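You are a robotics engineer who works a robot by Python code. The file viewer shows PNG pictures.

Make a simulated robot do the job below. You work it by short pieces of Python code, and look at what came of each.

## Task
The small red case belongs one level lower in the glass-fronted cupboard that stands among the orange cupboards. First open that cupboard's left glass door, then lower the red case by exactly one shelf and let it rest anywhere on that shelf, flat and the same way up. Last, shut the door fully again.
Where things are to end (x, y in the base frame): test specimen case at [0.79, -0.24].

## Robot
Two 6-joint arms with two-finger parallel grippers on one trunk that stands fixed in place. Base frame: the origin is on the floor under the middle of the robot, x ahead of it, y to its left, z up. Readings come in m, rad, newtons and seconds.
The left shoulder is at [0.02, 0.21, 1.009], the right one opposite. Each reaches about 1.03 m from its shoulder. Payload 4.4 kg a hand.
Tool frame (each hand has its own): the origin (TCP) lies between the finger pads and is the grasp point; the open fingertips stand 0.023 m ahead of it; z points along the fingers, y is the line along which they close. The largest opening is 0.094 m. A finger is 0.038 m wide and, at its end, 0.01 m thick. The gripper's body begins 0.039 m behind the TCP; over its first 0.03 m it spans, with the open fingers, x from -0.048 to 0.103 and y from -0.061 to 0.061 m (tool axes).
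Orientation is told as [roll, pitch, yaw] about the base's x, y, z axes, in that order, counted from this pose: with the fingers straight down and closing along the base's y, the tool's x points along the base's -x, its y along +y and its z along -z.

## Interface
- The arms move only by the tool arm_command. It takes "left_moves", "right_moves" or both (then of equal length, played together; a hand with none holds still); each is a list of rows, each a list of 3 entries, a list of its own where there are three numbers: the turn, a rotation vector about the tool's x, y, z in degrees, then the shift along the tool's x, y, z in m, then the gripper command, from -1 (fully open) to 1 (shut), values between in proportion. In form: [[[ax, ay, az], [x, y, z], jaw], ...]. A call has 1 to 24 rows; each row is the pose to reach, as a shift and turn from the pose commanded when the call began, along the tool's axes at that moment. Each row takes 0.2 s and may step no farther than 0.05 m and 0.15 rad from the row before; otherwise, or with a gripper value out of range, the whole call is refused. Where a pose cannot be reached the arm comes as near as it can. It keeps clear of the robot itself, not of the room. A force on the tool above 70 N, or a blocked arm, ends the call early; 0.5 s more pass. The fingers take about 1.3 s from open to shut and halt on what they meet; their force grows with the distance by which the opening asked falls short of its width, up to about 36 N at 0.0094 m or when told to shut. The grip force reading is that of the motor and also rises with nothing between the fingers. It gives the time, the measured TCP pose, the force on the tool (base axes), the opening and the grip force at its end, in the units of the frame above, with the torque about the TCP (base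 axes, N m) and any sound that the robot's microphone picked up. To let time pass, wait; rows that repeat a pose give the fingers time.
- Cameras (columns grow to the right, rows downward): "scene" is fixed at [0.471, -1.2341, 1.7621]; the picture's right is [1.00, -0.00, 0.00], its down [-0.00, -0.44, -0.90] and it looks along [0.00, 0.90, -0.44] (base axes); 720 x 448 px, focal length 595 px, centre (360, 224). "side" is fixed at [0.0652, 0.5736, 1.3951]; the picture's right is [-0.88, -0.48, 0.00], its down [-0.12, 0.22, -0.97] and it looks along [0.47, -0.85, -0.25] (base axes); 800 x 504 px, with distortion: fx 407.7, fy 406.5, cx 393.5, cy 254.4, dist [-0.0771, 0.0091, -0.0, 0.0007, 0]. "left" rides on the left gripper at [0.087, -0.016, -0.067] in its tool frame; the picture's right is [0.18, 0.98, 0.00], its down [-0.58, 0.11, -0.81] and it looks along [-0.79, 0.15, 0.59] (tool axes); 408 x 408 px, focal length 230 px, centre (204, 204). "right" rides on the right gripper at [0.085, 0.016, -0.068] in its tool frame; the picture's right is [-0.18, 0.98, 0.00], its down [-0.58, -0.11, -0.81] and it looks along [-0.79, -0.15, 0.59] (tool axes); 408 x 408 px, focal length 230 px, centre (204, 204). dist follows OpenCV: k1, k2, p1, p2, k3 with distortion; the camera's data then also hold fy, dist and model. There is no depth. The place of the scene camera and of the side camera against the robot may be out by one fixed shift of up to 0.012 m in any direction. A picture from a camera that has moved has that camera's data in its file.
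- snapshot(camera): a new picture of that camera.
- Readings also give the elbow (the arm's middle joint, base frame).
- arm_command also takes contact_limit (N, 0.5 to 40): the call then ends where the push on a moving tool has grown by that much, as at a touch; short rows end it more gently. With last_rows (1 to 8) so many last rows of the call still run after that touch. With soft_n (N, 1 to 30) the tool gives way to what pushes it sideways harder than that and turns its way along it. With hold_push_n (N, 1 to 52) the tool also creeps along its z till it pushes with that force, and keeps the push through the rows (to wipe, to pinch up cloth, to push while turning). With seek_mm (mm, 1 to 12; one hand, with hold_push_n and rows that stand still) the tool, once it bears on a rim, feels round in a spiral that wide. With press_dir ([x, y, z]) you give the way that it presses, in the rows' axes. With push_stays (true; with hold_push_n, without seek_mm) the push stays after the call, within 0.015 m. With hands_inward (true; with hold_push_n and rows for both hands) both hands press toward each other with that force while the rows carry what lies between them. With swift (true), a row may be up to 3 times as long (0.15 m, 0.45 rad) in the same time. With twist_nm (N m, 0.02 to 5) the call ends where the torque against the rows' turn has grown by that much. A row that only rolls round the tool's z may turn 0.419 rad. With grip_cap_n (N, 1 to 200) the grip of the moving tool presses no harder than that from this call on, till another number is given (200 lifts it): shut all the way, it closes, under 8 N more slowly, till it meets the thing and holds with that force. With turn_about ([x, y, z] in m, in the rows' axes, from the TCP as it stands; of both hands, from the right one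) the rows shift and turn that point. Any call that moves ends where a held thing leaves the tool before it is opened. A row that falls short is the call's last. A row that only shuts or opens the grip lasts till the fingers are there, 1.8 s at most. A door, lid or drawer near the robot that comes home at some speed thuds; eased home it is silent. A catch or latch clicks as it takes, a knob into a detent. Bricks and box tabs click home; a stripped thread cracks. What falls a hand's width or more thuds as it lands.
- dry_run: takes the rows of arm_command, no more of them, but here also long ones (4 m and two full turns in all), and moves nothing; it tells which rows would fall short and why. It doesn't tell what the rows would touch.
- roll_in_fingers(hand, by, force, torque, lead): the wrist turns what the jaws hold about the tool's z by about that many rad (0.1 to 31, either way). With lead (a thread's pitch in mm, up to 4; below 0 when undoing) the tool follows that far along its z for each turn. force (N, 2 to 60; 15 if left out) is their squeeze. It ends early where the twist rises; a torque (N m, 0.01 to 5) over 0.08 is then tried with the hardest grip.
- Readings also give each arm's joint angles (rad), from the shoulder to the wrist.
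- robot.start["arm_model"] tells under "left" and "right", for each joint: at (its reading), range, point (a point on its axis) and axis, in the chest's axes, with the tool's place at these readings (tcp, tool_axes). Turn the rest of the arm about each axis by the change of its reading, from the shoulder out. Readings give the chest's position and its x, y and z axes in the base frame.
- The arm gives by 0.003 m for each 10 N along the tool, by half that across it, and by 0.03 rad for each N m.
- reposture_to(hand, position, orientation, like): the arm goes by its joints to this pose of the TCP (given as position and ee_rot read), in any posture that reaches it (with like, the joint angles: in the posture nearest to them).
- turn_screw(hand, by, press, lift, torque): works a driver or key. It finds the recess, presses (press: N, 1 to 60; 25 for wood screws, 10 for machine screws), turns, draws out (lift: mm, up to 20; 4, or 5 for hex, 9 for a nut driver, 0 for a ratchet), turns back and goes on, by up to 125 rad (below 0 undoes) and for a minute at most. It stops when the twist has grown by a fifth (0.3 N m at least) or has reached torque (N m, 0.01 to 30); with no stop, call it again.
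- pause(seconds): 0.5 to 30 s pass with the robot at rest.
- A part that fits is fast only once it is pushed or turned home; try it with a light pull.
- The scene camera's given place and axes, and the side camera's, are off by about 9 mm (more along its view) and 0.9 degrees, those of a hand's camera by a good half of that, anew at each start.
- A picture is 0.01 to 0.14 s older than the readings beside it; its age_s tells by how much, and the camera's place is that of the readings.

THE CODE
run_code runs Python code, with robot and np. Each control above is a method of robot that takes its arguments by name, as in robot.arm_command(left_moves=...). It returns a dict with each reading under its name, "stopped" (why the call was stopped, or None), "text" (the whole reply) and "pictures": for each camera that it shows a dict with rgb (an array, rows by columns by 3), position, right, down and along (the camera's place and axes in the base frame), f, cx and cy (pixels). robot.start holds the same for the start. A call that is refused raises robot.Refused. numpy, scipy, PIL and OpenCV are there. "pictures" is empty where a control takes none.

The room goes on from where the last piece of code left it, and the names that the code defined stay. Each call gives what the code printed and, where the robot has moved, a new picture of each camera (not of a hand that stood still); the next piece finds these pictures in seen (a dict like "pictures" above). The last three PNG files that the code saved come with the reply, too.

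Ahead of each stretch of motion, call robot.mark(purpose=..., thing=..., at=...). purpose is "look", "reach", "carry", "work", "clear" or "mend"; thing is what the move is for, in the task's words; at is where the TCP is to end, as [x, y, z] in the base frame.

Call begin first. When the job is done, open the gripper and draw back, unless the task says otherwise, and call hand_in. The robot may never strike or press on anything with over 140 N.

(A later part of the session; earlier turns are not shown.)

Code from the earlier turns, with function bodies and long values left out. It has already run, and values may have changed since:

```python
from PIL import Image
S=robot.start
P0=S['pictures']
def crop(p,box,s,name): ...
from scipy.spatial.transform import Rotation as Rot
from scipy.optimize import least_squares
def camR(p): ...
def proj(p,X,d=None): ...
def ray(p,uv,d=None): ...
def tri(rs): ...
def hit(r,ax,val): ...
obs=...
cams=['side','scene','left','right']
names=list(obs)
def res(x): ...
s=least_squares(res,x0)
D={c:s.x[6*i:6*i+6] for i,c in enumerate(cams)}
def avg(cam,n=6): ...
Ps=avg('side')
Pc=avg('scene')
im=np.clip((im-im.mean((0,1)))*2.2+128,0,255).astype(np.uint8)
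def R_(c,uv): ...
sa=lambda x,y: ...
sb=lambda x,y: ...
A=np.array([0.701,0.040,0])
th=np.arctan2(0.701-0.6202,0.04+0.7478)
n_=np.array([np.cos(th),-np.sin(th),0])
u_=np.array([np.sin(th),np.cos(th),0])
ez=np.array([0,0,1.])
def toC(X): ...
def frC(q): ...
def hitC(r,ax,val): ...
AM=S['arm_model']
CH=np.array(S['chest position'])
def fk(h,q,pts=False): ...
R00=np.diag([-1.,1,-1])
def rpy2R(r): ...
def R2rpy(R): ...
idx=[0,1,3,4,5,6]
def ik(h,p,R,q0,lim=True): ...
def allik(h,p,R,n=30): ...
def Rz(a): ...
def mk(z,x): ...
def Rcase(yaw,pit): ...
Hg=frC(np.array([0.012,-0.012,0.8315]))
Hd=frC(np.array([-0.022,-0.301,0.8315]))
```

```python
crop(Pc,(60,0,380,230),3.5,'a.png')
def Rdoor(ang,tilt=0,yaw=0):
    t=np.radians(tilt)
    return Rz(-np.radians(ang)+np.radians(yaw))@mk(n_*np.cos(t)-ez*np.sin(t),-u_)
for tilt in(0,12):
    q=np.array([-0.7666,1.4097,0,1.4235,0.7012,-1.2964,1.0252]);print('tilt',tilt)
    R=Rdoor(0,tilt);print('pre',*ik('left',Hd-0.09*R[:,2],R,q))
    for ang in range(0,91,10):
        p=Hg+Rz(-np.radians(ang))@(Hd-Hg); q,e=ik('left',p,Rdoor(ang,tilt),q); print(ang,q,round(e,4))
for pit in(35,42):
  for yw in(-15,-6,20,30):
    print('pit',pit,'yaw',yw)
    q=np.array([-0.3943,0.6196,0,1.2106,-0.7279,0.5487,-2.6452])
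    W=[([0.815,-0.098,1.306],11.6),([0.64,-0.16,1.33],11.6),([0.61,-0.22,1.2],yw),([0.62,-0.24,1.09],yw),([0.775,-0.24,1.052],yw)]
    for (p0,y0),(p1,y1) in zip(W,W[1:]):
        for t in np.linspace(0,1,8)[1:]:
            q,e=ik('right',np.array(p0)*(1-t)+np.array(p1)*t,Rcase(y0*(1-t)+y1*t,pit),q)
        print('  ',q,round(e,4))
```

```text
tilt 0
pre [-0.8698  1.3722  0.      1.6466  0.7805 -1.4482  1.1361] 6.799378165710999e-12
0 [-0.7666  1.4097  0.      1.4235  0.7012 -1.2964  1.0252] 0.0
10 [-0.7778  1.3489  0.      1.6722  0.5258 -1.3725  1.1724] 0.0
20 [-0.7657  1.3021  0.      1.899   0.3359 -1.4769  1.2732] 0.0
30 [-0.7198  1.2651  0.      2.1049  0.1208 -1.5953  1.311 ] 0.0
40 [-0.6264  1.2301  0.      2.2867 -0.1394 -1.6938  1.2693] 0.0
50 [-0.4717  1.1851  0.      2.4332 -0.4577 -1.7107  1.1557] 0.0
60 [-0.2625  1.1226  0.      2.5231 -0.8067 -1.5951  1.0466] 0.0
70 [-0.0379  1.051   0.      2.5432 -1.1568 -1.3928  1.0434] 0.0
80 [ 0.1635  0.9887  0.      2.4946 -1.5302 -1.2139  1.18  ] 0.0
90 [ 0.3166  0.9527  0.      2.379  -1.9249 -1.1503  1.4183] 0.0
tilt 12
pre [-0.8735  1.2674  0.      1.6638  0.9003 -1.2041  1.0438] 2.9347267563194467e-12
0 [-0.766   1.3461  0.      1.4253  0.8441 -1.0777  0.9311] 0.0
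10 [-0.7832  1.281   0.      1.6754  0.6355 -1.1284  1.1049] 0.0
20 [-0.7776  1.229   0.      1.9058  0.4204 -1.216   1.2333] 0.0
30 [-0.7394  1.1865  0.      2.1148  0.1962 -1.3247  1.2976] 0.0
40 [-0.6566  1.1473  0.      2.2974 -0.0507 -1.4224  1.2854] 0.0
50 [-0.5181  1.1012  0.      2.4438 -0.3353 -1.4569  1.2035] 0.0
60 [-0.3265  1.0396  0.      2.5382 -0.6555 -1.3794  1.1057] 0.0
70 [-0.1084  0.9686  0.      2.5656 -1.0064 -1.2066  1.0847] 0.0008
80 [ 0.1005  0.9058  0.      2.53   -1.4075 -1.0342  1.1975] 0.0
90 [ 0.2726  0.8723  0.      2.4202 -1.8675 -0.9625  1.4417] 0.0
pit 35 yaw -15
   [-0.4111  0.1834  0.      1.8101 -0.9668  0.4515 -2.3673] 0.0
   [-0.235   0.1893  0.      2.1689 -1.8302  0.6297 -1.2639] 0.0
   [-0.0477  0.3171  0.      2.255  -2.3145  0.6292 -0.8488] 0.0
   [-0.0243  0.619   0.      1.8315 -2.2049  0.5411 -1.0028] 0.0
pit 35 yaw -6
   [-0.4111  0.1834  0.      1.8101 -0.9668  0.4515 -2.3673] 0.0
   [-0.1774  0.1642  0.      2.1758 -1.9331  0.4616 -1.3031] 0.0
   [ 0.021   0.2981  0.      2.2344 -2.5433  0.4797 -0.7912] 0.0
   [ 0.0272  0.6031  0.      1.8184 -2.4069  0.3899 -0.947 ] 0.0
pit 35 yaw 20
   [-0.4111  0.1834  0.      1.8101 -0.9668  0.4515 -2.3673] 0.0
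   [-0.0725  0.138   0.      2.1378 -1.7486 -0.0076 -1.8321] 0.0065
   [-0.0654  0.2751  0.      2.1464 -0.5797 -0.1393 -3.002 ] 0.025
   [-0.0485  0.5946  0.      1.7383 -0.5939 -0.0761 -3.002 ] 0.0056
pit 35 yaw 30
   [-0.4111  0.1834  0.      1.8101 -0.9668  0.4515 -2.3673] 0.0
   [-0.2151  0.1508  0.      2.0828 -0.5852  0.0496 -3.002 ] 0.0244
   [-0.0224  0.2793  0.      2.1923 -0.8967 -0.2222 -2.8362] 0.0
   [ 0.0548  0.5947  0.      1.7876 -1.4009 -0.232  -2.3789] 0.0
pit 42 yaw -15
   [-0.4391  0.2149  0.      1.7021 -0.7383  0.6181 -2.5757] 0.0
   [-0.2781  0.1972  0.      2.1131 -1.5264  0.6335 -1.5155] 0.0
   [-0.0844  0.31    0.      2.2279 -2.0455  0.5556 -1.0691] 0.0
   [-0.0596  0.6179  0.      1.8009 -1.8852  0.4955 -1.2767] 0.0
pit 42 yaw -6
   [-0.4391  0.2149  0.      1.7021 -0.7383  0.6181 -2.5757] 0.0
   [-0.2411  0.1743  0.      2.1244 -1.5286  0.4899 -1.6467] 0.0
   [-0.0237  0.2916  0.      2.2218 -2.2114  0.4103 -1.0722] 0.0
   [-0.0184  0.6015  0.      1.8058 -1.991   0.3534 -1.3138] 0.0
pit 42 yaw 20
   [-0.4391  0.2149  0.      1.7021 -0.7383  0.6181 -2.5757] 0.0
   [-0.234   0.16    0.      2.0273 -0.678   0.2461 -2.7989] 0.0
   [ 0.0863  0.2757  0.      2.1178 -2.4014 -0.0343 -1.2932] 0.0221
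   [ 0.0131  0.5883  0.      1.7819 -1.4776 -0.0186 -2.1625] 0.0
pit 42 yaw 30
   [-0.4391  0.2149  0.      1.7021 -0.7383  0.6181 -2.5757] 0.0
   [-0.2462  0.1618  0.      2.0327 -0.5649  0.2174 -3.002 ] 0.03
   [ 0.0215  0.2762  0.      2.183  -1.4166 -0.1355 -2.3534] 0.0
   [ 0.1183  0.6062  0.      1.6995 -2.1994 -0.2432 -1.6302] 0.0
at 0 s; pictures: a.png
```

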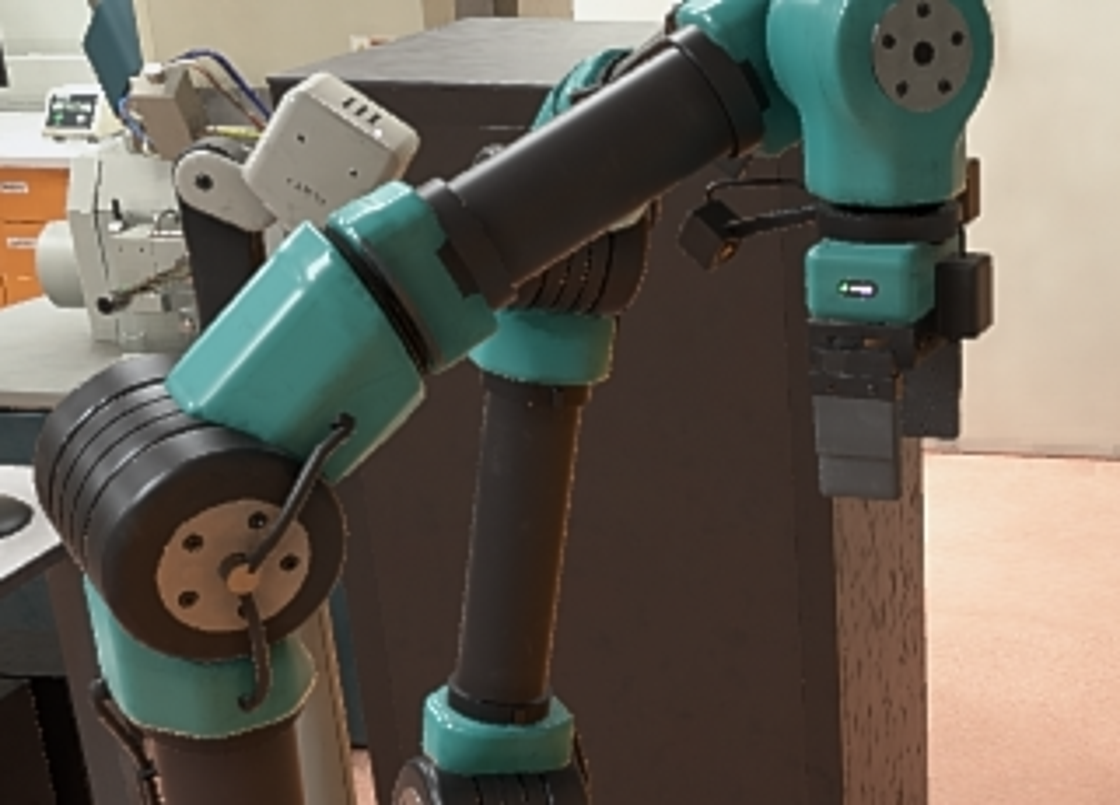

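```python
def spheres(h,q):
    p,R,P,AX=fk(h,q,True)
    w5=P[4]+AX[4]*((P[5]-P[4])@AX[4]); out=[]
    def cap(a,b,r,n,tag):
        for t in np.linspace(0,1,n): out.append(np.r_[a*(1-t)+b*t,r,tag])
    cap(P[1],P[3],.055,8,0);cap(P[3]-.04*AX[3],P[3]+.04*AX[3],.075,2,1);cap(P[3],P[4],.07,3,1);cap(P[4],w5,.042,7,2)
    cap(w5,P[5],.055,3,3);cap(P[5],p-.10*R[:,2],.05,3,4)
    for x in(-.048,.04):
        for y in(-.061,0,.061):
            for z in(-.039,-.09): out.append(np.r_[p+R@[x,y,z],0,5])
    out.append(np.r_[p+R@[.095,.016*(1 if h=='right' else -1),-.08],.025,6])
    for x in(-.019,.019):
        for y in(-.057,.057): out.append(np.r_[p+R@[x,y,.023],0,7])
    return np.array(out)
def d_front(sp): return (-toC(sp[:,:3])[:,0]-sp[:,3]).min()
def d_arms(a,b): return (np.linalg.norm(a[:,None,:3]-b[None,:,:3],axis=2)-a[:,None,3]-b[None,:,3]).min()
def d_sweep(sp): return (np.linalg.norm(sp[:,:2]-Hg[:2],axis=1)-sp[:,3]-.39).min()
def d_door(sp,ang):
    d=(Rz(-np.radians(ang))@-u_)[:2]; r=sp[:,:2]-Hg[:2]; t=np.clip(r@d,0,.39)
    return (np.linalg.norm(r-t[:,None]*d,axis=1)-sp[:,3]).min()
qL0=np.array(S['left_joint angles']);qR0=np.array(S['right_joint angles'])
Hd=frC(np.array([-0.022,-0.298,0.8315]))
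RL=Rdoor(0,0,-7); pLpre=Hd-0.10*RL[:,2]
qL1,e=ik('left',pLpre,RL,[-0.8698,1.3722,0,1.6466,0.7805,-1.4482,1.1361]);print(pLpre,qL1,e)
pRr=np.array([0.53,-0.43,1.38]);RRr=Rcase(-8,38)
qR1,e=ik('right',pRr,RRr,[-0.1,0.2,0,1.75,-0.99,0.47,-2.32]);print(qR1,e,'sweep',d_sweep(spheres('right',qR1)))
print(allik('right',pRr,RRr))
for t in np.linspace(0,1,11):
    q=qR0*(1-t)+qR1*t; sp=spheres('right',q); print('R',fk('right',q)[0],round(d_front(sp),3),round(d_arms(sp,spheres('left',qL0)),3))
for t in np.linspace(0,1,11):
    q=qL0*(1-t)+qL1*t; sp=spheres('left',q); p=fk('left',q)[0]; v=pLpre-fk('left',qL0)[0]
    print('L',p,round(d_front(sp),3),round(d_arms(sp,spheres('right',qR1)),3),round(np.linalg.norm(np.cross(p-pLpre,v))/np.linalg.norm(v),3))
q=qL1
for ang in range(0,91,10):
    p=Hg+Rz(-np.radians(ang))@(Hd-Hg); q,e=ik('left',p,Rdoor(ang,0,-7),q); sp=spheres('left',q); print(ang,q,round(e,4),round(d_door(sp[sp[:,4]<5],ang),3),round(d_arms(sp,spheres('right',qR1)),3))
```

```text
[ 0.5512 -0.232   0.8315] [-0.843   1.3413  0.      1.769   0.6333 -1.4692  1.2103] 3.841222790053126e-14
[-0.0846 -0.1043  0.      1.7662 -0.6785  0.6483 -2.7196] 3.6506057041363352e-09 sweep 0.03949336585968166
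[array([-0.0846, -0.1043,  0.    ,  1.7662, -0.6785,  0.6483, -2.7196])]
R [ 0.3824 -0.2344  1.4746] 0.234 0.064
R [ 0.4065 -0.2494  1.4601] 0.209 0.083
R [ 0.4292 -0.2666  1.4468] 0.177 0.103
R [ 0.4502 -0.2857  1.4347] 0.153 0.125
R [ 0.4692 -0.3061  1.4238] 0.132 0.148
R [ 0.4858 -0.3274  1.4141] 0.113 0.171
R [ 0.4999 -0.3491  1.4055] 0.098 0.191
R [ 0.5114 -0.3707  1.3979] 0.086 0.207
R [ 0.5202 -0.3917  1.3913] 0.081 0.225
R [ 0.5264 -0.4116  1.3853] 0.084 0.243
R [ 0.53 -0.43  1.38] 0.09 0.262
L [0.3648 0.0383 1.4753] 0.279 0.262 0.0
L [ 0.4126 -0.0658  1.4127] 0.224 0.172 0.075
L [ 0.4507 -0.1597  1.3469] 0.182 0.108 0.137
L [ 0.4823 -0.2391  1.2792] 0.148 0.054 0.184
L [ 0.5104 -0.3005  1.2102] 0.113 0.055 0.214
L [ 0.536  -0.341   1.1401] 0.085 0.094 0.225
L [ 0.5584 -0.3588  1.0692] 0.059 0.15 0.215
L [ 0.5747 -0.3537  0.9994] 0.041 0.179 0.184
L [ 0.5811 -0.3276  0.9337] 0.039 0.204 0.135
L [ 0.574  -0.2848  0.8764] 0.057 0.2 0.072
L [ 0.5512 -0.232   0.8315] 0.096 0.19 0.0
0 [-0.7434  1.3853  0.      1.4996  0.5573 -1.2747  1.0938] 0.0 0.083 0.226
10 [-0.7453  1.3294  0.      1.734   0.373  -1.3645  1.2176] 0.0 0.083 0.232
20 [-0.7217  1.2846  0.      1.9473  0.174  -1.4726  1.2891] 0.0 0.083 0.244
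30 [-0.6628  1.246   0.      2.1386 -0.0528 -1.5781  1.2963] 0.0 0.083 0.257
40 [-0.5567  1.2064  0.      2.3025 -0.3232 -1.642   1.235 ] 0.0 0.083 0.266
50 [-0.3971  1.1571  0.      2.4258 -0.6373 -1.6128  1.1356] 0.0 0.083 0.296
60 [-0.1992  1.097   0.      2.4919 -0.9706 -1.4771  1.0761] 0.0 0.083 0.309
70 [ 0.0042  1.0355  0.      2.4939 -1.3188 -1.2981  1.1253] 0.0 0.083 0.309
80 [ 0.1834  0.9876  0.      2.4311 -1.6994 -1.1706  1.2959] 0.0 0.083 0.309
90 [ 0.3144  0.9646  0.      2.3048 -2.0804 -1.1652  1.5334] 0.0 0.083 0.309
at 0 s; pictures: none, as the robot has not moved
```

```python
from scipy.spatial.transform import Slerp
def ikpos(h,p,q):
    q=np.array(q,float)
    def f(x):
        qq=q.copy();qq[[0,1,3]]=x;return fk(h,qq)[0]-p
    q[[0,1,3]]=least_squares(f,q[[0,1,3]],method='lm').x;return q
def jac(h,q):
    p,R,P,AX=fk(h,q,True);return np.array([np.r_[np.cross(AX[i],p-P[i]),AX[i]] for i in idx]).T
def ease(n,a=.18):
    t=(np.arange(n)+.5)/n; v=np.minimum(1,np.minimum(t,1-t)/a+.15); return np.cumsum(v)/v.sum()
cmd={h:(np.array(S[h+'_position']),rpy2R(S[h+'_ee_rot'])) for h in('left','right')}
def rows(h,poses,jaw):
    p0,R0=cmd[h]; jaw=np.broadcast_to(jaw,len(poses))
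    return [[np.degrees(Rot.from_matrix(R0.T@R).as_rotvec()).tolist(),(R0.T@(p-p0)).tolist(),float(j)] for (p,R),j in zip(poses,jaw)]
def steps(h,poses):
    ps=[cmd[h]]+list(poses)
    return max(np.linalg.norm(a[0]-b[0]) for a,b in zip(ps,ps[1:])),max(Rot.from_matrix(a[1].T@b[1]).magnitude() for a,b in zip(ps,ps[1:]))
ts=ease(24,.12)
PL=[];QL=[]
qq=qL0
for t in ts:
    q=ikpos('left',cmd['left'][0]*(1-t)+pLpre*t,qL0*(1-t)+qL1*t);QL.append(q);PL.append(fk('left',q))
    qq,e=ik('left',*PL[-1],qq); print(q,round(np.linalg.det(jac('left',q)),4),round(np.abs(qq-q).max(),3),round(d_front(spheres('left',q)),3))
print(steps('left',PL))
rv=Rot.from_matrix(cmd['right'][1].T@RRr).as_rotvec();print(rv,np.linalg.norm(rv))
if rv[2]>0: rv=rv*(1-2*np.pi/np.linalg.norm(rv))
PR=[(cmd['right'][0]*(1-t)+pRr*t,cmd['right'][1]@Rot.from_rotvec(rv*t).as_matrix()) for t in ts]
q=qR0
for (p,R),ql in zip(PR,QL):
    q,e=ik('right',p,R,q);print(q,round(e,4),round(np.linalg.det(jac('right',q)),4),round(d_arms(spheres('right',q),spheres('left',ql)),3))
print(steps('right',PR))
print(robot.dry_run(left_moves=rows('left',PL,-1),right_moves=rows('right',PR,-1))['text'])
```

```text
[-0.9626  0.2243  0.      1.2459 -0.1986  1.9283  0.7036] -0.0713 0.0 0.277
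[-0.9476  0.2063  0.      1.3164 -0.1728  1.8231  0.7193] -0.0761 0.0 0.272
[-0.9235  0.1848  0.      1.4154 -0.1344  1.6662  0.7426] -0.0808 0.0 0.265
[-0.8983  0.1695  0.      1.5085 -0.096   1.5094  0.766 ] -0.0827 0.0 0.258
[-0.873   0.1607  0.      1.5963 -0.0576  1.3526  0.7894] -0.0818 0.0 0.252
[-0.8486  0.1588  0.      1.6791 -0.0192  1.1958  0.8128] -0.0782 0.0 0.24
[-0.8262  0.1643  0.      1.757   0.0192  1.039   0.8362] -0.0722 0.0 0.229
[-0.8064  0.1775  0.      1.8294  0.0576  0.8821  0.8596] -0.0642 0.0 0.218
[-0.79    0.199   0.      1.8959  0.096   0.7253  0.883 ] -0.0546 0.0 0.208
[-0.7773  0.2289  0.      1.9559  0.1344  0.5685  0.9064] -0.0439 0.0 0.198
[-0.7687  0.2676  0.      2.0087  0.1728  0.4117  0.9298] -0.0326 0.0 0.189
[-0.7642  0.3152  0.      2.0537  0.2112  0.2549  0.9532] -0.0209 0.0 0.181
[-0.7636  0.3714  0.      2.0903  0.2496  0.0981  0.9765] -0.0092 0.0 0.171
[-0.7667  0.4362  0.      2.1177  0.288  -0.0588  0.9999] 0.0024 0.0 0.159
[-0.773   0.5093  0.      2.1353  0.3264 -0.2156  1.0233] 0.0136 0.0 0.148
[-0.7819  0.5901  0.      2.1424  0.3648 -0.3724  1.0467] 0.0245 0.0 0.138
[-0.7925  0.6784  0.      2.1381  0.4032 -0.5292  1.0701] 0.035 0.0 0.129
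[-0.804   0.7736  0.      2.1213  0.4416 -0.686   1.0935] 0.0452 0.0 0.12
[-0.8155  0.8752  0.      2.0904  0.48   -0.8428  1.1169] 0.055 0.0 0.113
[-0.8261  0.9829  0.      2.0434  0.5184 -0.9997  1.1403] 0.0644 0.0 0.106
[-0.8348  1.0965  0.      1.9773  0.5568 -1.1565  1.1637] 0.0732 0.0 0.101
[-0.8407  1.2159  0.      1.8878  0.5952 -1.3133  1.187 ] 0.0813 0.0 0.098
[-0.8427  1.2997  0.      1.8115  0.6209 -1.4185  1.2027] 0.0861 0.0 0.096
[-0.843   1.3413  0.      1.769   0.6333 -1.4692  1.2103] 0.0881 0.0 0.096
(np.float64(0.03290292290948846), 0.1376655772310362)
[-1.3431  0.0515  2.761 ] 3.070751345284301
[-0.6592  0.0459  0.      1.2961 -0.3224  2.0071  0.7272] 0.0024 0.0573 0.065
[-0.6498  0.05    0.      1.3114 -0.3607  2.0071  0.6198] 0.0041 0.0583 0.066
[-0.637   0.0567  0.      1.3318 -0.4213  2.0071  0.4599] 0.0045 0.0596 0.069
[-0.6254  0.0638  0.      1.3492 -0.4843  2.0071  0.3009] 0.0022 0.0609 0.074
[-0.6144  0.0668  0.      1.3727 -0.5488  1.9957  0.145 ] 0.0 0.0624 0.081
[-0.6026  0.0629  0.      1.4083 -0.6137  1.9647 -0.0058] 0.0 0.0643 0.089
[-0.5901  0.0557  0.      1.4474 -0.6772  1.9243 -0.1521] 0.0 0.0662 0.099
[-0.5766  0.0456  0.      1.489  -0.7383  1.8751 -0.2938] 0.0 0.0679 0.11
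[-0.5616  0.0329  0.      1.532  -0.7962  1.8179 -0.4312] 0.0 0.0693 0.122
[-0.5446  0.018   0.      1.5757 -0.8505  1.7532 -0.5648] 0.0 0.0703 0.136
[-0.5252  0.0013  0.      1.6191 -0.9007  1.6816 -0.6955] 0.0 0.0708 0.151
[-0.5029 -0.0167  0.      1.6612 -0.9464  1.6034 -0.8242] 0.0 0.0706 0.167
[-0.4772 -0.0354  0.      1.7013 -0.987   1.5192 -0.9522] 0.0 0.0697 0.183
[-0.4479 -0.0542  0.      1.7383 -1.0217  1.4292 -1.0809] 0.0 0.068 0.202
[-0.4148 -0.0724  0.      1.7713 -1.0494  1.3342 -1.2118] 0.0 0.0657 0.214
[-0.3779 -0.0894  0.      1.7996 -1.0687  1.2349 -1.3469] 0.0 0.0628 0.202
[-0.3375 -0.1043  0.      1.822  -1.0773  1.1327 -1.4887] 0.0 0.0593 0.193
[-0.2944 -0.1162  0.      1.8378 -1.0724  1.0295 -1.6404] 0.0 0.0554 0.188
[-0.2498 -0.1243  0.      1.8456 -1.0498  0.9284 -1.8062] 0.0 0.0513 0.189
[-0.2051 -0.1278  0.      1.8442 -1.0044  0.8334 -1.9916] 0.0 0.0472 0.188
[-0.1622 -0.126   0.      1.8319 -0.93    0.7503 -2.2029] 0.0 0.0435 0.187
[-0.1221 -0.1183  0.      1.8064 -0.8212  0.6861 -2.4458] 0.0 0.0407 0.2
[-0.0967 -0.1096  0.      1.781  -0.7283  0.6574 -2.6273] 0.0 0.0394 0.197
[-0.0846 -0.1043  0.      1.7662 -0.6785  0.6483 -2.7196] 0.0 0.0391 0.19
(np.float64(0.011967792947499523), 0.14609351014177713)
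right hand would fall short: row 23, 24 (row 23: joint 6 at its end (1 is at the shoulder); short by 0.002 m and 0.349 rad; another posture of the arm reaches the last pose)
at 0 s; pictures: scene, side
```

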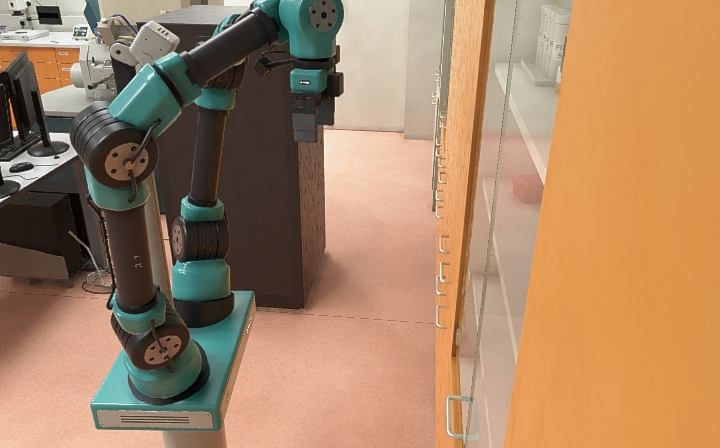

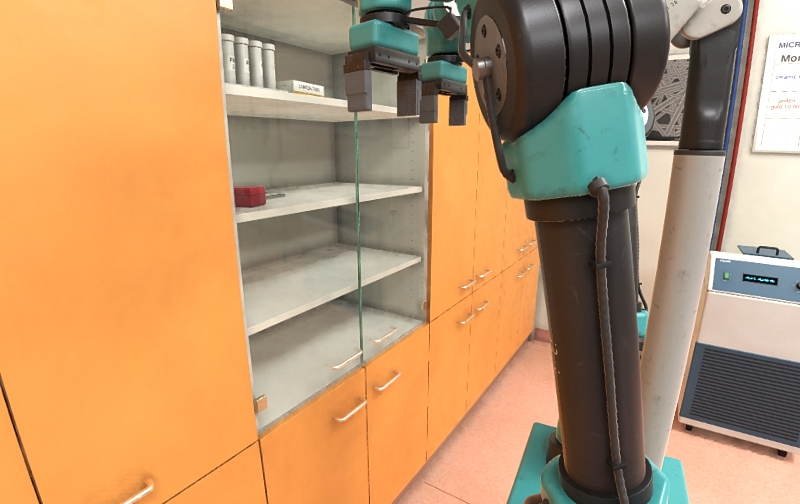

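```python
pLpre=Hd-0.07*RL[:,2]
qL1,e=ik('left',pLpre,RL,qL1)
pRr=np.array([0.525,-0.44,1.38]);RRr=Rcase(-15,38)
PL=[];QL=[]
for t in ts:
    q=ikpos('left',cmd['left'][0]*(1-t)+pLpre*t,qL0*(1-t)+qL1*t);QL.append(q);p,R=fk('left',q);PL.append((p,Rot.from_matrix(R).as_matrix()))
rv=Rot.from_matrix(cmd['right'][1].T@RRr).as_rotvec();print(rv,np.linalg.norm(rv))
PR=[(cmd['right'][0]*(1-t)+pRr*t,Rot.from_rotvec([0,-0.10*np.sin(np.pi*t),0]).as_matrix()@cmd['right'][1]@Rot.from_rotvec(rv*t).as_matrix()) for t in ts]
q=qR0
for (p,R),ql in zip(PR,QL):
    q,e=ik('right',p,R,q);sp=spheres('right',q);print(q,round(e,4),round(d_arms(sp,spheres('left',ql)),3),round(d_front(sp),3),round(d_front(spheres('left',ql)),3))
print(d_sweep(sp),steps('right',PR),steps('left',PL))
print(robot.dry_run(left_moves=rows('left',PL,-1),right_moves=rows('right',PR,-1))['text'])
```

```text
[ 1.3573  0.0312 -2.7899] 3.1026833074937556
[-0.6597  0.0456  0.      1.2949 -0.3231  2.0071  0.7285] 0.0016 0.065 0.233 0.277
[-0.6513  0.0491  0.      1.3079 -0.3628  2.0071  0.624 ] 0.0017 0.065 0.229 0.271
[-0.6399  0.0544  0.      1.3261 -0.425   2.0064  0.4698] 0.0 0.068 0.22 0.262
[-0.6288  0.0538  0.      1.356  -0.4905  1.9887  0.3199] 0.0 0.072 0.207 0.254
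[-0.6176  0.0501  0.      1.3908 -0.5571  1.9618  0.1743] 0.0 0.078 0.196 0.246
[-0.6059  0.0437  0.      1.4295 -0.6235  1.9264  0.0334] 0.0 0.086 0.186 0.234
[-0.5931  0.0347  0.      1.4712 -0.6889  1.8834 -0.1027] 0.0 0.095 0.177 0.221
[-0.5789  0.0236  0.      1.5149 -0.7523  1.8335 -0.2342] 0.0 0.106 0.17 0.209
[-0.5627  0.0106  0.      1.5597 -0.8134  1.7772 -0.3618] 0.0 0.118 0.164 0.197
[-0.5443 -0.0039  0.      1.6048 -0.8717  1.7151 -0.4862] 0.0 0.131 0.16 0.186
[-0.5232 -0.0194  0.      1.6491 -0.9267  1.6475 -0.6083] 0.0 0.145 0.151 0.176
[-0.4991 -0.0357  0.      1.6918 -0.9779  1.5747 -0.7291] 0.0 0.16 0.143 0.166
[-0.4717 -0.0523  0.      1.7319 -1.0248  1.4969 -0.8498] 0.0 0.176 0.136 0.155
[-0.4409 -0.0687  0.      1.7687 -1.0663  1.4144 -0.9717] 0.0 0.194 0.13 0.142
[-0.4065 -0.0844  0.      1.8013 -1.1015  1.3275 -1.0963] 0.0 0.205 0.125 0.13
[-0.3688 -0.099   0.      1.8287 -1.1287  1.2367 -1.2252] 0.0 0.196 0.117 0.118
[-0.3282 -0.1117  0.      1.8503 -1.146   1.1431 -1.3605] 0.0 0.188 0.11 0.107
[-0.2854 -0.1218  0.      1.8651 -1.1507  1.0481 -1.505 ] 0.0 0.184 0.103 0.097
[-0.2414 -0.1288  0.      1.8723 -1.1391  0.9542 -1.6621] 0.0 0.185 0.098 0.088
[-0.1976 -0.1318  0.      1.8708 -1.1067  0.8647 -1.8362] 0.0 0.187 0.094 0.081
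[-0.1557 -0.1302  0.      1.8594 -1.0481  0.7842 -2.0329] 0.0 0.186 0.091 0.074
[-0.1168 -0.1234  0.      1.8363 -0.9581  0.7186 -2.2574] 0.0 0.199 0.089 0.069
[-0.0926 -0.1156  0.      1.8134 -0.8788  0.6863 -2.4251] 0.0 0.21 0.088 0.067
[-0.0814 -0.111   0.      1.8    -0.8353  0.6748 -2.5107] 0.0 0.203 0.088 0.066
0.05091094389586431 (np.float64(0.012187496879648036), 0.1432251622063001) (np.float64(0.033384623806739525), 0.13876748839948844)
every row is in reach
at 0 s; pictures: scene, side
```

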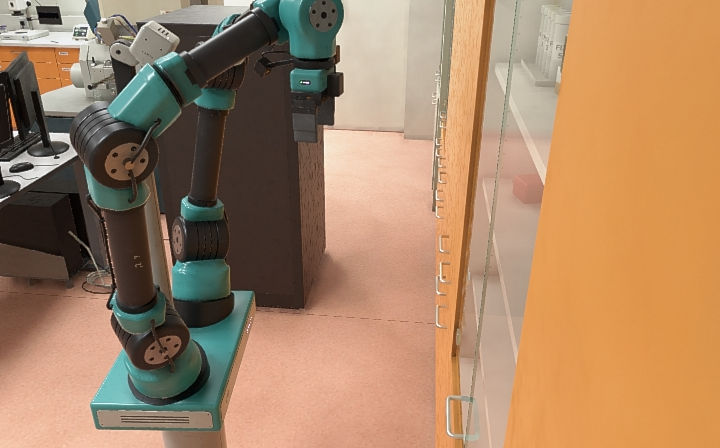

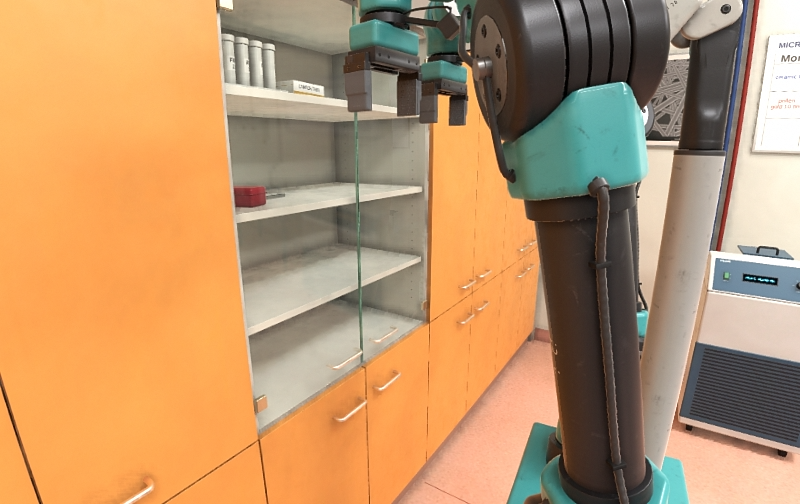

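```python
def show(r,hs=('left','right')):
    print('t',r['time'],'stopped',r['stopped'])
    for h in hs: print(h,np.array(r[h+'_position']),'C',toC(np.array(r[h+'_position'])),'F',r[h+'_ft_force'],'T',r[h+'_wrist_torque'],'open',r[h+'_opening'],r[h+'_grip_force'],'q',r[h+'_joint angles'],'err',np.array(r[h+'_position'])-cmd[h][0],Rot.from_matrix(rpy2R(r[h+'_ee_rot'])@cmd[h][1].T).as_rotvec())
    print([l for l in r['text'].split('\n') if not l.startswith(('left_','right_','chest','time'))])
def go(L=None,jl=None,R=None,jr=None,**kw):
    global last
    a={}
    if L is not None:a['left_moves']=rows('left',L,jl)
    if R is not None:a['right_moves']=rows('right',R,jr)
    r=robot.arm_command(**a,**kw); last=r
    if L is not None: cmd['left']=L[-1]
    if R is not None: cmd['right']=R[-1]
    show(r); return r
robot.mark(purpose='reach',thing='handle of the left glass door',at=pLpre.tolist())
r=go(PL,np.linspace(-1,0,24),PR,-1)
```

```text
t 5.6 stopped None
left [ 0.5797 -0.2397  0.8291] C [-0.0921 -0.2906  0.8291] F [-0.5, 0.1, 0.8] T [0.02, 0.0, -0.01] open 0.046 0.2 q [-0.813, 1.356, 0.0, 1.691, 0.609, -1.419, 1.175] err [-0.0008 -0.0011 -0.0024] [-0.0005 -0.0021  0.0036]
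right [ 0.5251 -0.4406  1.3806] C [-0.1259 -0.496   1.3806] F [0.4, -0.2, 0.4] T [0.0, -0.01, -0.02] open 0.094 0.1 q [-0.079, -0.112, 0.0, 1.808, -0.843, 0.667, -2.506] err [ 0.0001 -0.0006  0.0006] [-0.0033 -0.0006  0.0003]
["left joints allow a turn about the tool's z of: [4.189, -1.745]", "right joints allow a turn about the tool's z of: [5.411, -0.524]"]
at 6 s; pictures: scene, right, left, side
```

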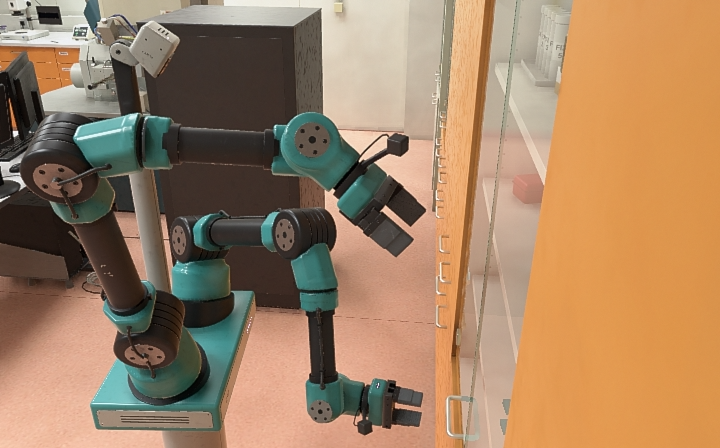

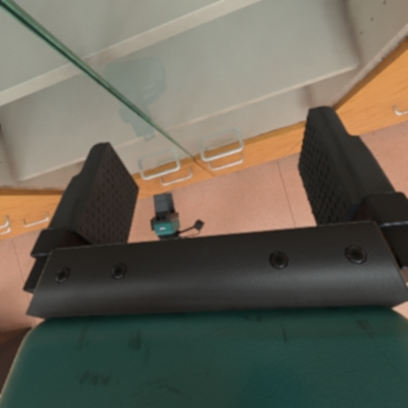

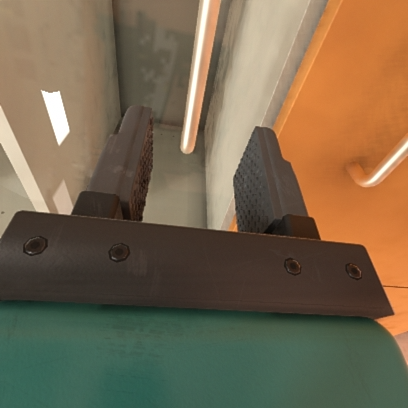

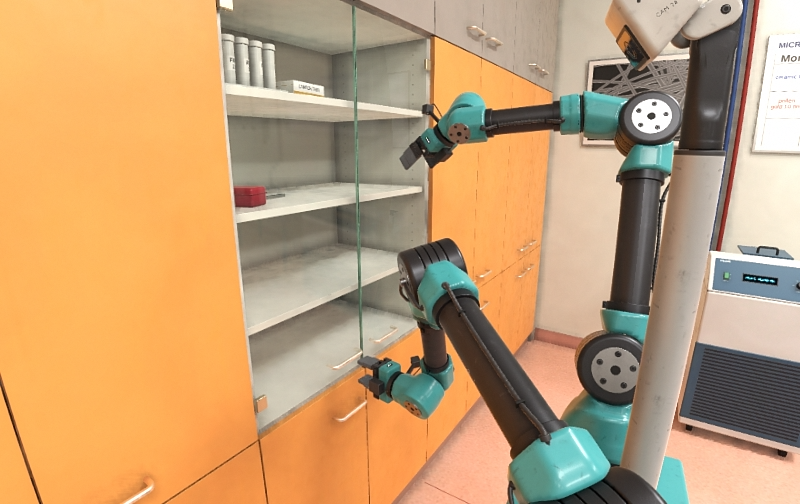

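```python
P1=dict(seen)
from PIL import ImageDraw
def over(p,box,s,name,pts,d=None):
    im=Image.fromarray(np.asarray(p['rgb']).astype(np.uint8)).crop(box)
    im=im.resize((int(im.width*s),int(im.height*s)),Image.BICUBIC); dr=ImageDraw.Draw(im)
    for X in pts:
        u,v=(proj(p,np.array(X),d)-box[:2])*s; dr.ellipse([u-3,v-3,u+3,v+3],outline=(0,0,255),fill=(255,255,0))
    im.save(name)
def pose(r,h): return np.array(r[h+'_position']),rpy2R(r[h+'_ee_rot'])
def tips(r,h):
    p,R=pose(r,h);w=r[h+'_opening']/2
    return [p+R@[x,y,.023] for x in(-.019,.019) for y in(-w,w)]
XX={n:s.x[24+3*i:27+3*i] for i,n in enumerate(names)}
pts=list(XX.values())+[Hd]+tips(r,'left')
over(P1['left'],(100,0,408,260),3.5,'a.png',pts,D['left'])
over(P1['right'],(120,130,260,240),8,'b.png',pts,D['right'])
over(P1['scene'],(370,350,490,448),9,'c.png',pts,D['scene'])
```

```text
at 6 s; pictures: a.png, b.png, c.png
```

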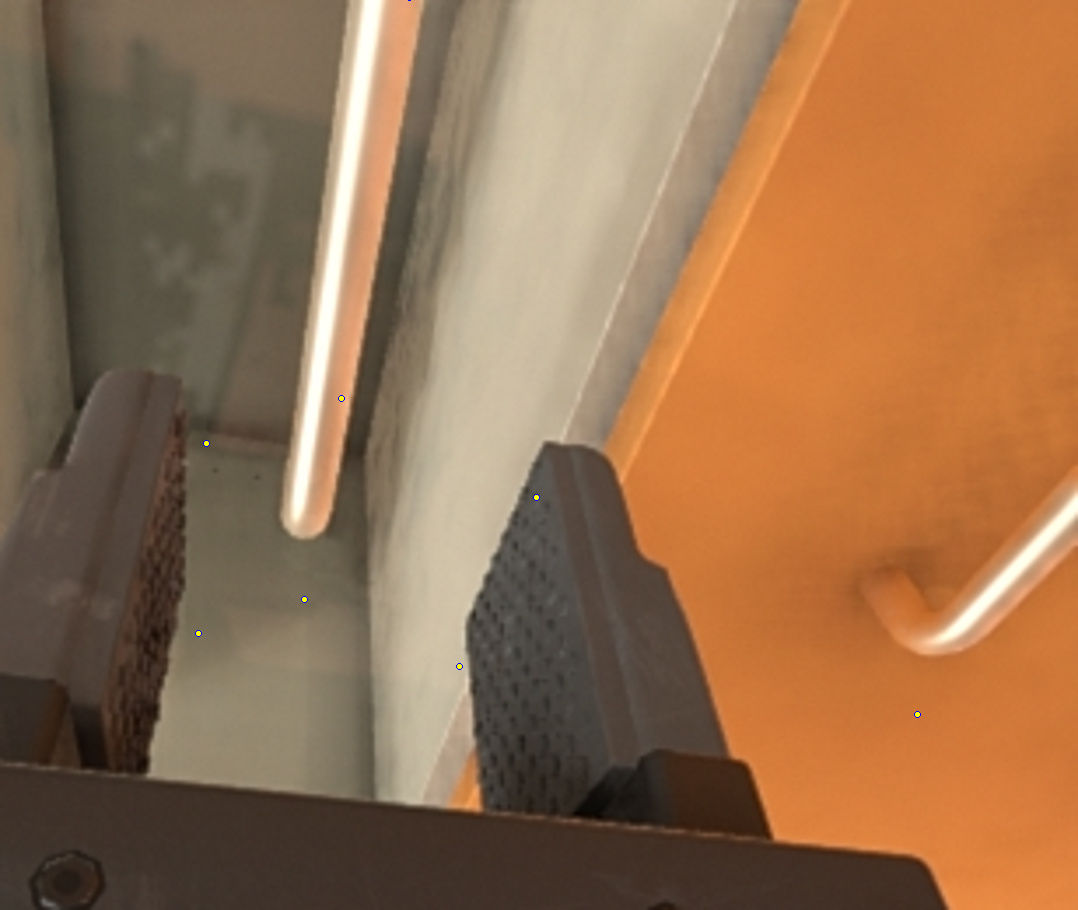

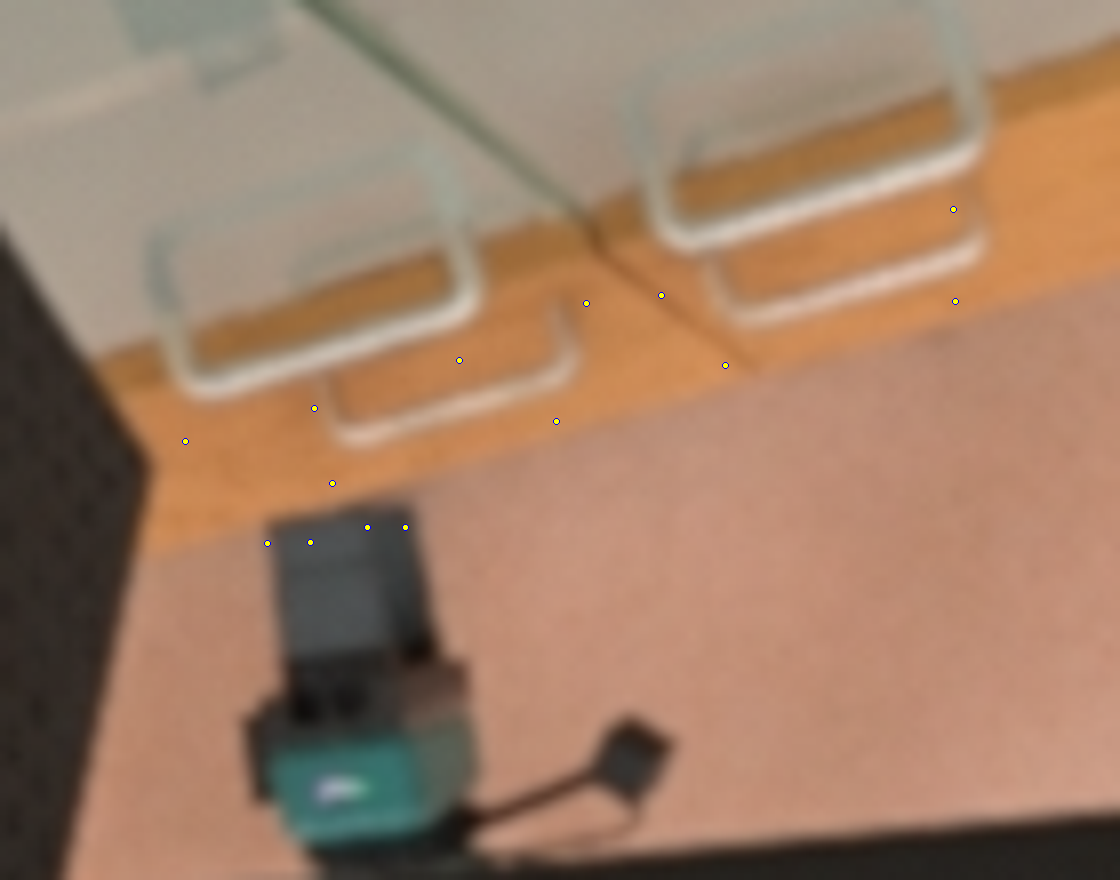

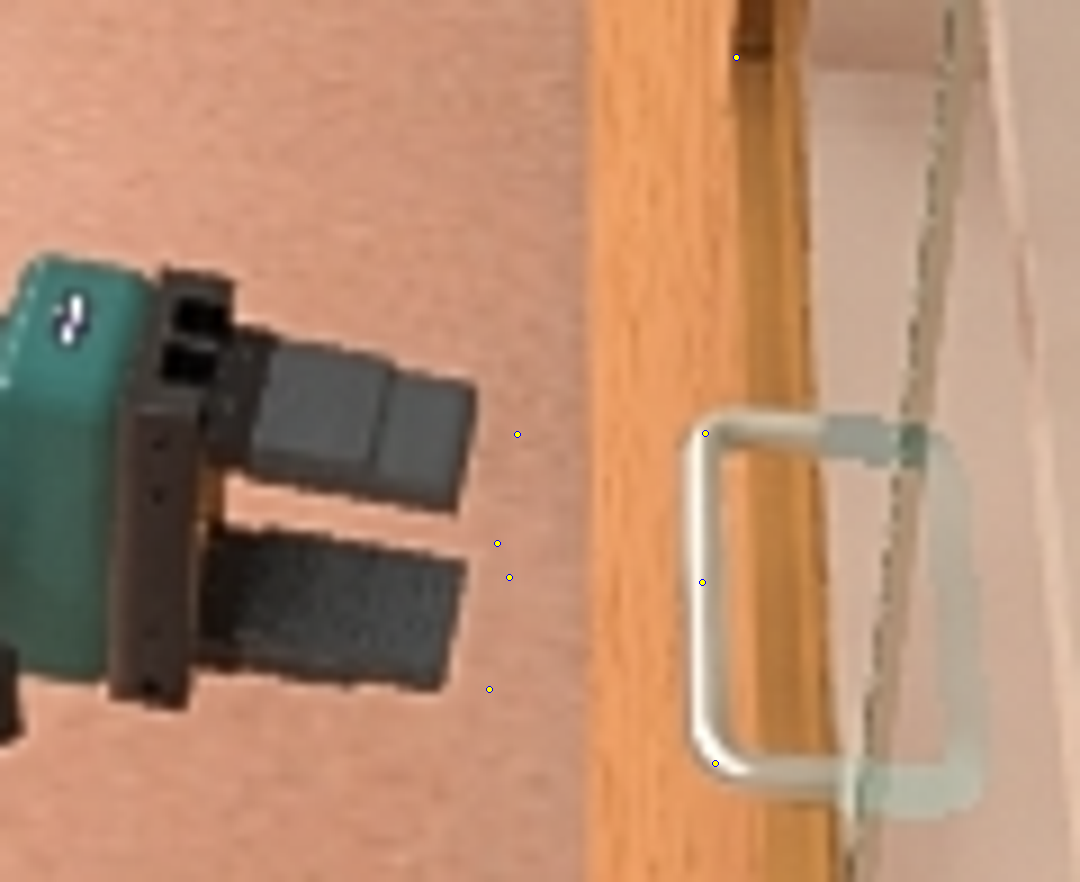

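```python
r1=r
OB=[(n,c,P0[c],uv) for n,o in obs.items() for c,uv in o.items()]
OB+=[('HL','left',P1['left'],(187.4,147.1)),('LHL','left',P1['left'],(367.1,181.4))]
for n,uv in dict(HL=(144.6,178.5),HR=(178.5,168.1),RHL=(205,160),RHR=(241.5,148.5),LHL=(163.4,184.4),LHR=(191,176.5),LRL=(212.5,169.5),LRR=(241.9,161.25),B=(195.25,161.5)).items(): OB.append((n,'right',P1['right'],uv))
def tp(r,h,sx,sy,ex=0):
    p,R=pose(r,h);return p+R@[.019*sx,sy*(r[h+'_opening']/2+ex),.023]
print(pose(r1,'left')[1])
KN=[('left',P1['left'],tp(r1,'left',1,-1),(152,107.7),2),('left',P1['left'],tp(r1,'left',1,1),(256,126.6),2),('left',P1['left'],tp(r1,'left',-1,1),(233.1,177.7),2),
('left',P0['left'],tp(S,'left',1,-1),(94,97.5),2),('left',P0['left'],tp(S,'left',-1,-1),(107.6,160),2),('left',P0['left'],tp(S,'left',1,1),(302,134.5),2),('left',P0['left'],tp(S,'left',-1,1),(271,183),2),
('right',P0['right'],tp(S,'right',1,-1),(109,142),2),('right',P0['right'],tp(S,'right',-1,-1),(139,188),2),('right',P0['right'],tp(S,'right',1,1),(308.7,108.7),2),('right',P0['right'],tp(S,'right',-1,1),(298,166),2),
('scene',P1['scene'],tp(r1,'left',-1,1),(421.8,412.8),.6),('scene',P1['scene'],tp(r1,'left',1,1),(419.6,424.3),.8),('scene',P1['scene'],tp(r1,'left',1,-1),(420.8,407.1),.6),
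('right',P1['right'],tp(r1,'left',-1,-1,.008),(153.5,195.2),.8),('right',P1['right'],tp(r1,'left',1,1),(171.5,193),.8),
('side',P0['side'],tp(S,'left',1,1),(330+250/6,664/6),.6),('side',P0['side'],tp(S,'left',-1,-1),(330+403/6,695/6),.6),('side',P0['side'],tp(S,'right',1,1),(330+645/6,737/6),.6),('side',P0['side'],tp(S,'right',-1,-1),(330+715/6,753/6),.6)]
def BA():
    global D,XX
    def res(x):
        D={c:x[6*i:6*i+6] for i,c in enumerate(cams)}
        X={n:x[24+3*i:27+3*i] for i,n in enumerate(names)}
        r=[]
        for n,c,p,uv in OB:
            sg=np.hypot(.6,p['f']*.0012/np.linalg.norm(XX[n]-p['position'])); r+=list((proj(p,X[n],D[c])-uv)/sg)
        for c,p,Xk,uv,sg in KN: r+=list((proj(p,Xk,D[c])-uv)/sg)
        for c in cams:
            s=1 if c in('side','scene') else .55
            r+=list(D[c][:3]/((0.008 if s==1 else 0.003)))+list(D[c][3:]/(0.009*s))
        r+=[(X['A'][2]-X['B'][2])/.001,(X['C'][2]-X['B'][2])/.001,(X['HL'][2]-X['RHR'][2])/.001]
        return np.array(r)
    s=least_squares(res,np.r_[np.zeros(24),np.concatenate([XX[n] for n in names])]);print(s.cost,len(s.fun),np.abs(s.fun).max())
    D={c:s.x[6*i:6*i+6] for i,c in enumerate(cams)};print(D)
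    XX={n:s.x[24+3*i:27+3*i] for i,n in enumerate(names)}
BA()
A=XX['A']*[1,1,0]; v=XX['A']-XX['C']; th=np.arctan2(v[0],v[1]); print(A,np.degrees(th))
n_=np.array([np.cos(th),-np.sin(th),0]); u_=np.array([np.sin(th),np.cos(th),0])
for n in names: print(n,XX[n],toC(XX[n]))
print('feet',hitC(R_('scene',(420+292/7,300+686/7)),2,XX['HL'][2]),hitC(R_('scene',(420+308/7,300+957/7)),2,XX['HL'][2]))
pts=list(XX.values())+tips(r1,'left')+tips(r1,'right')
over(P1['left'],(100,0,408,260),3,'a.png',pts,D['left'])
over(P1['side'],(240,120,480,440),3.5,'b.png',pts,D['side'])
over(P1['scene'],(340,170,500,448),4,'c.png',pts,D['scene'])
```

```text
[[-0.219   0.0022  0.9757]
 [-0.9757 -0.0005 -0.219 ]
 [-0.     -1.      0.0022]]
38.08703307517905 167 2.521621448028224
{'side': array([ 0.0032, -0.0053, -0.0062,  0.0007, -0.0032, -0.005 ]), 'scene': array([-0.002 ,  0.0009, -0.0009, -0.0084,  0.0041,  0.0034]), 'left': array([0.0043, 0.0076, 0.0055, 0.006 , 0.0049, 0.008 ]), 'right': array([-0.0023,  0.0023,  0.0031,  0.0063,  0.0088, -0.0024])}
[0.7127 0.0357 0.    ] 5.8930301504474265
A [0.7127 0.0357 0.7531] [0.     0.     0.7531]
B [ 0.6704 -0.3605  0.7533] [-0.0014 -0.3985  0.7533]
C [ 0.6306 -0.7598  0.7532] [ 0.     -0.7997  0.7532]
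HL [ 0.6667 -0.2099  0.8308] [-0.0205 -0.249   0.8308]
HR [ 0.654  -0.3182  0.8318] [-0.022  -0.3581  0.8318]
LHL [ 0.6569 -0.2088  0.6665] [-0.0304 -0.2489  0.6665]
LHR [ 0.6423 -0.3162  0.6685] [-0.0338 -0.3573  0.6685]
RHL [ 0.6473 -0.3971  0.8299] [-0.0206 -0.4372  0.8299]
RHR [ 0.6356 -0.5048  0.831 ] [-0.0212 -0.5456  0.831 ]
LRL [ 0.6366 -0.3973  0.6651] [-0.0312 -0.4385  0.6651]
LRR [ 0.6235 -0.5027  0.6705] [-0.0335 -0.5447  0.6705]
hinge [0.7165 0.0112 0.8342] [ 0.0063 -0.024   0.8342]
feet [ 0.0084 -0.2448  0.8308] [ 0.0075 -0.3596  0.8308]
at 6 s; pictures: a.png, b.png, c.png
```

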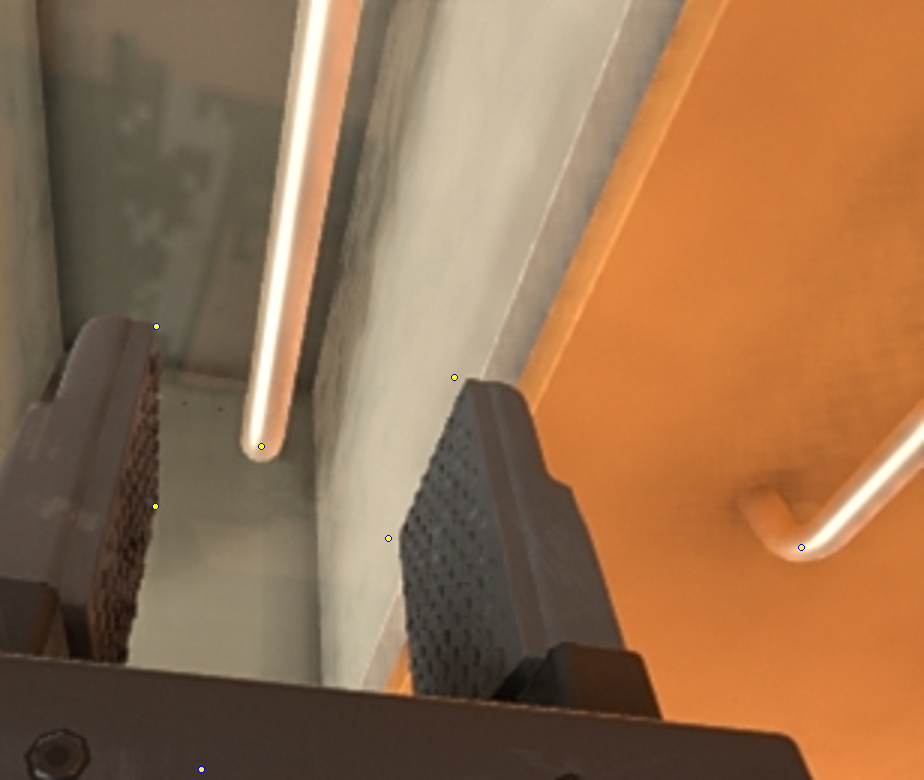

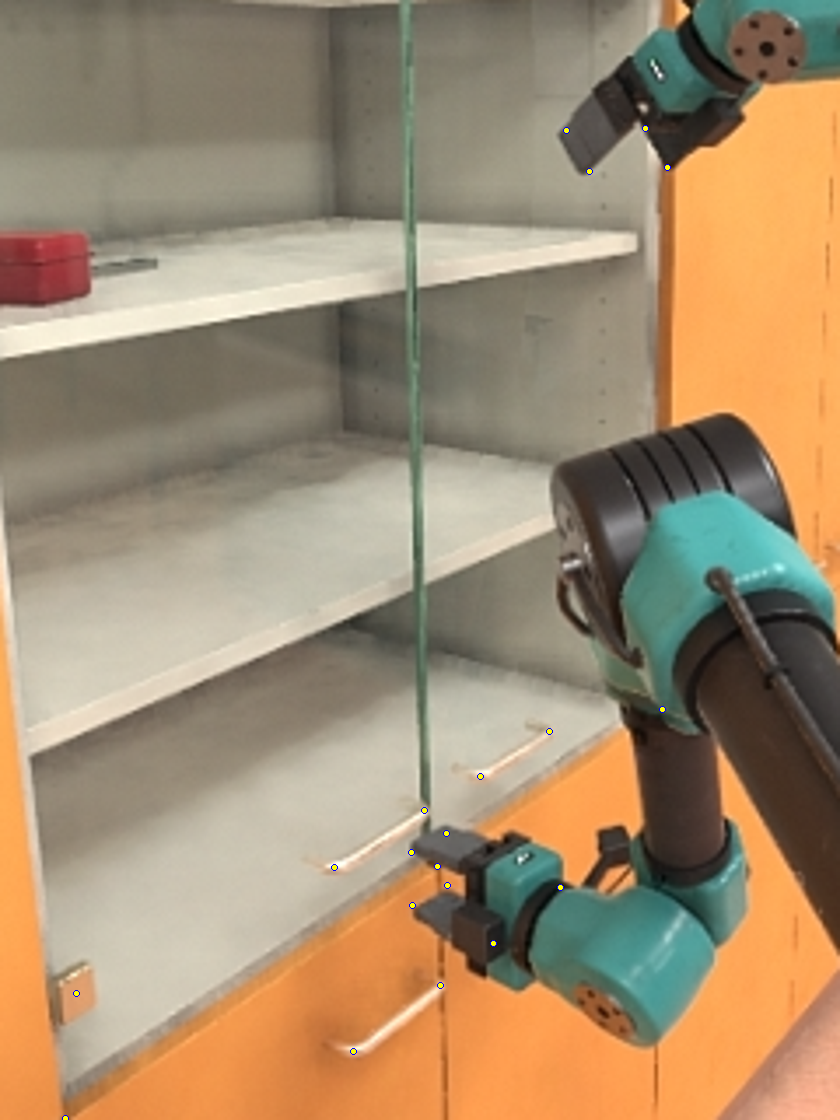

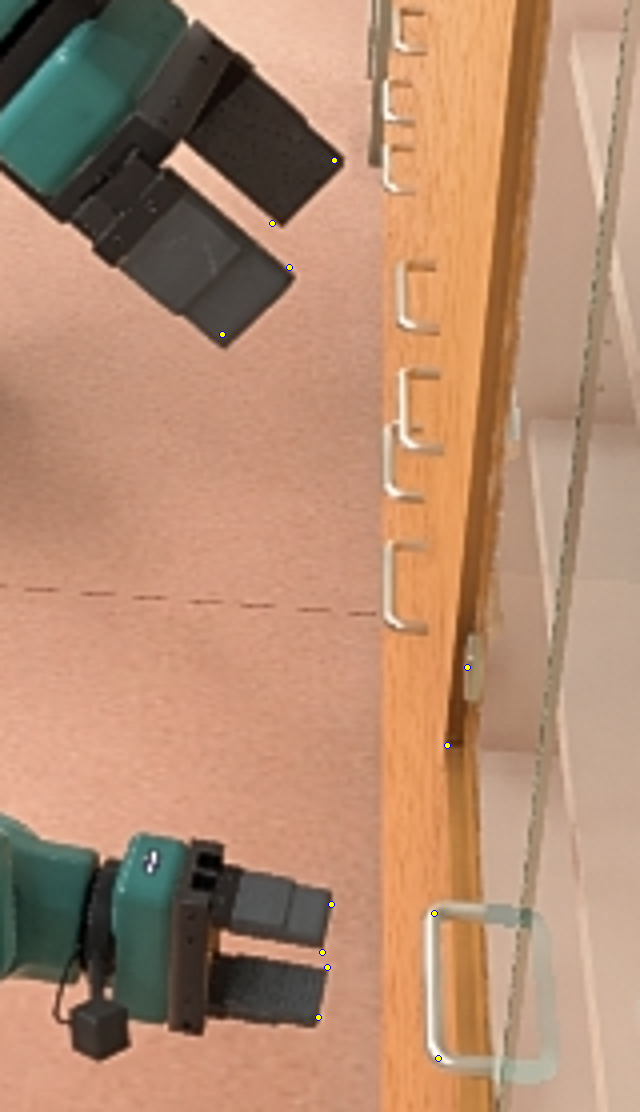

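```python
for h in('left','right'): cmd[h]=pose(r1,h)
def line(h,p,R,n,a=.3,start=None):
    p0,R0=cmd[h] if start is None else start; rv=Rot.from_matrix(R0.T@R).as_rotvec()
    return [(p0+(np.array(p)-p0)*t,R0@Rot.from_rotvec(rv*t).as_matrix()) for t in ease(n,a)]
Hd=frC(np.array([-0.025,-0.300,0.831])); RL=Rdoor(0,0,-7)
robot.mark(purpose='reach',thing='handle of the left glass door',at=Hd.tolist())
P=line('left',Hd,RL,6)
r=go(P+[P[-1]],[0,0,0.1,.2,.3,.3,1])
```

```text
t 7.8 stopped None
left [ 0.6566 -0.2619  0.8317] C [-0.0252 -0.3018  0.8317] F [-1.4, -0.6, -1.9] T [-0.05, 0.01, 0.03] open 0.0109 36.2 q [-0.744, 1.396, 0.0, 1.459, 0.562, -1.248, 1.077] err [-0.0004 -0.0018  0.0007] [-0.0006  0.002  -0.0008]
right [ 0.5251 -0.4407  1.3805] C [-0.1377 -0.4931  1.3805] F [0.0, 0.4, 0.8] T [-0.03, 0.0, -0.02] open 0.094 0.1 q [-0.079, -0.112, 0.0, 1.808, -0.843, 0.667, -2.506] err [ 0.     -0.0001 -0.0001] [ 0.0001 -0.0021 -0.0002]
["left joints allow a turn about the tool's z of: [4.014, -1.92]"]
at 8 s; pictures: scene, left, side
```

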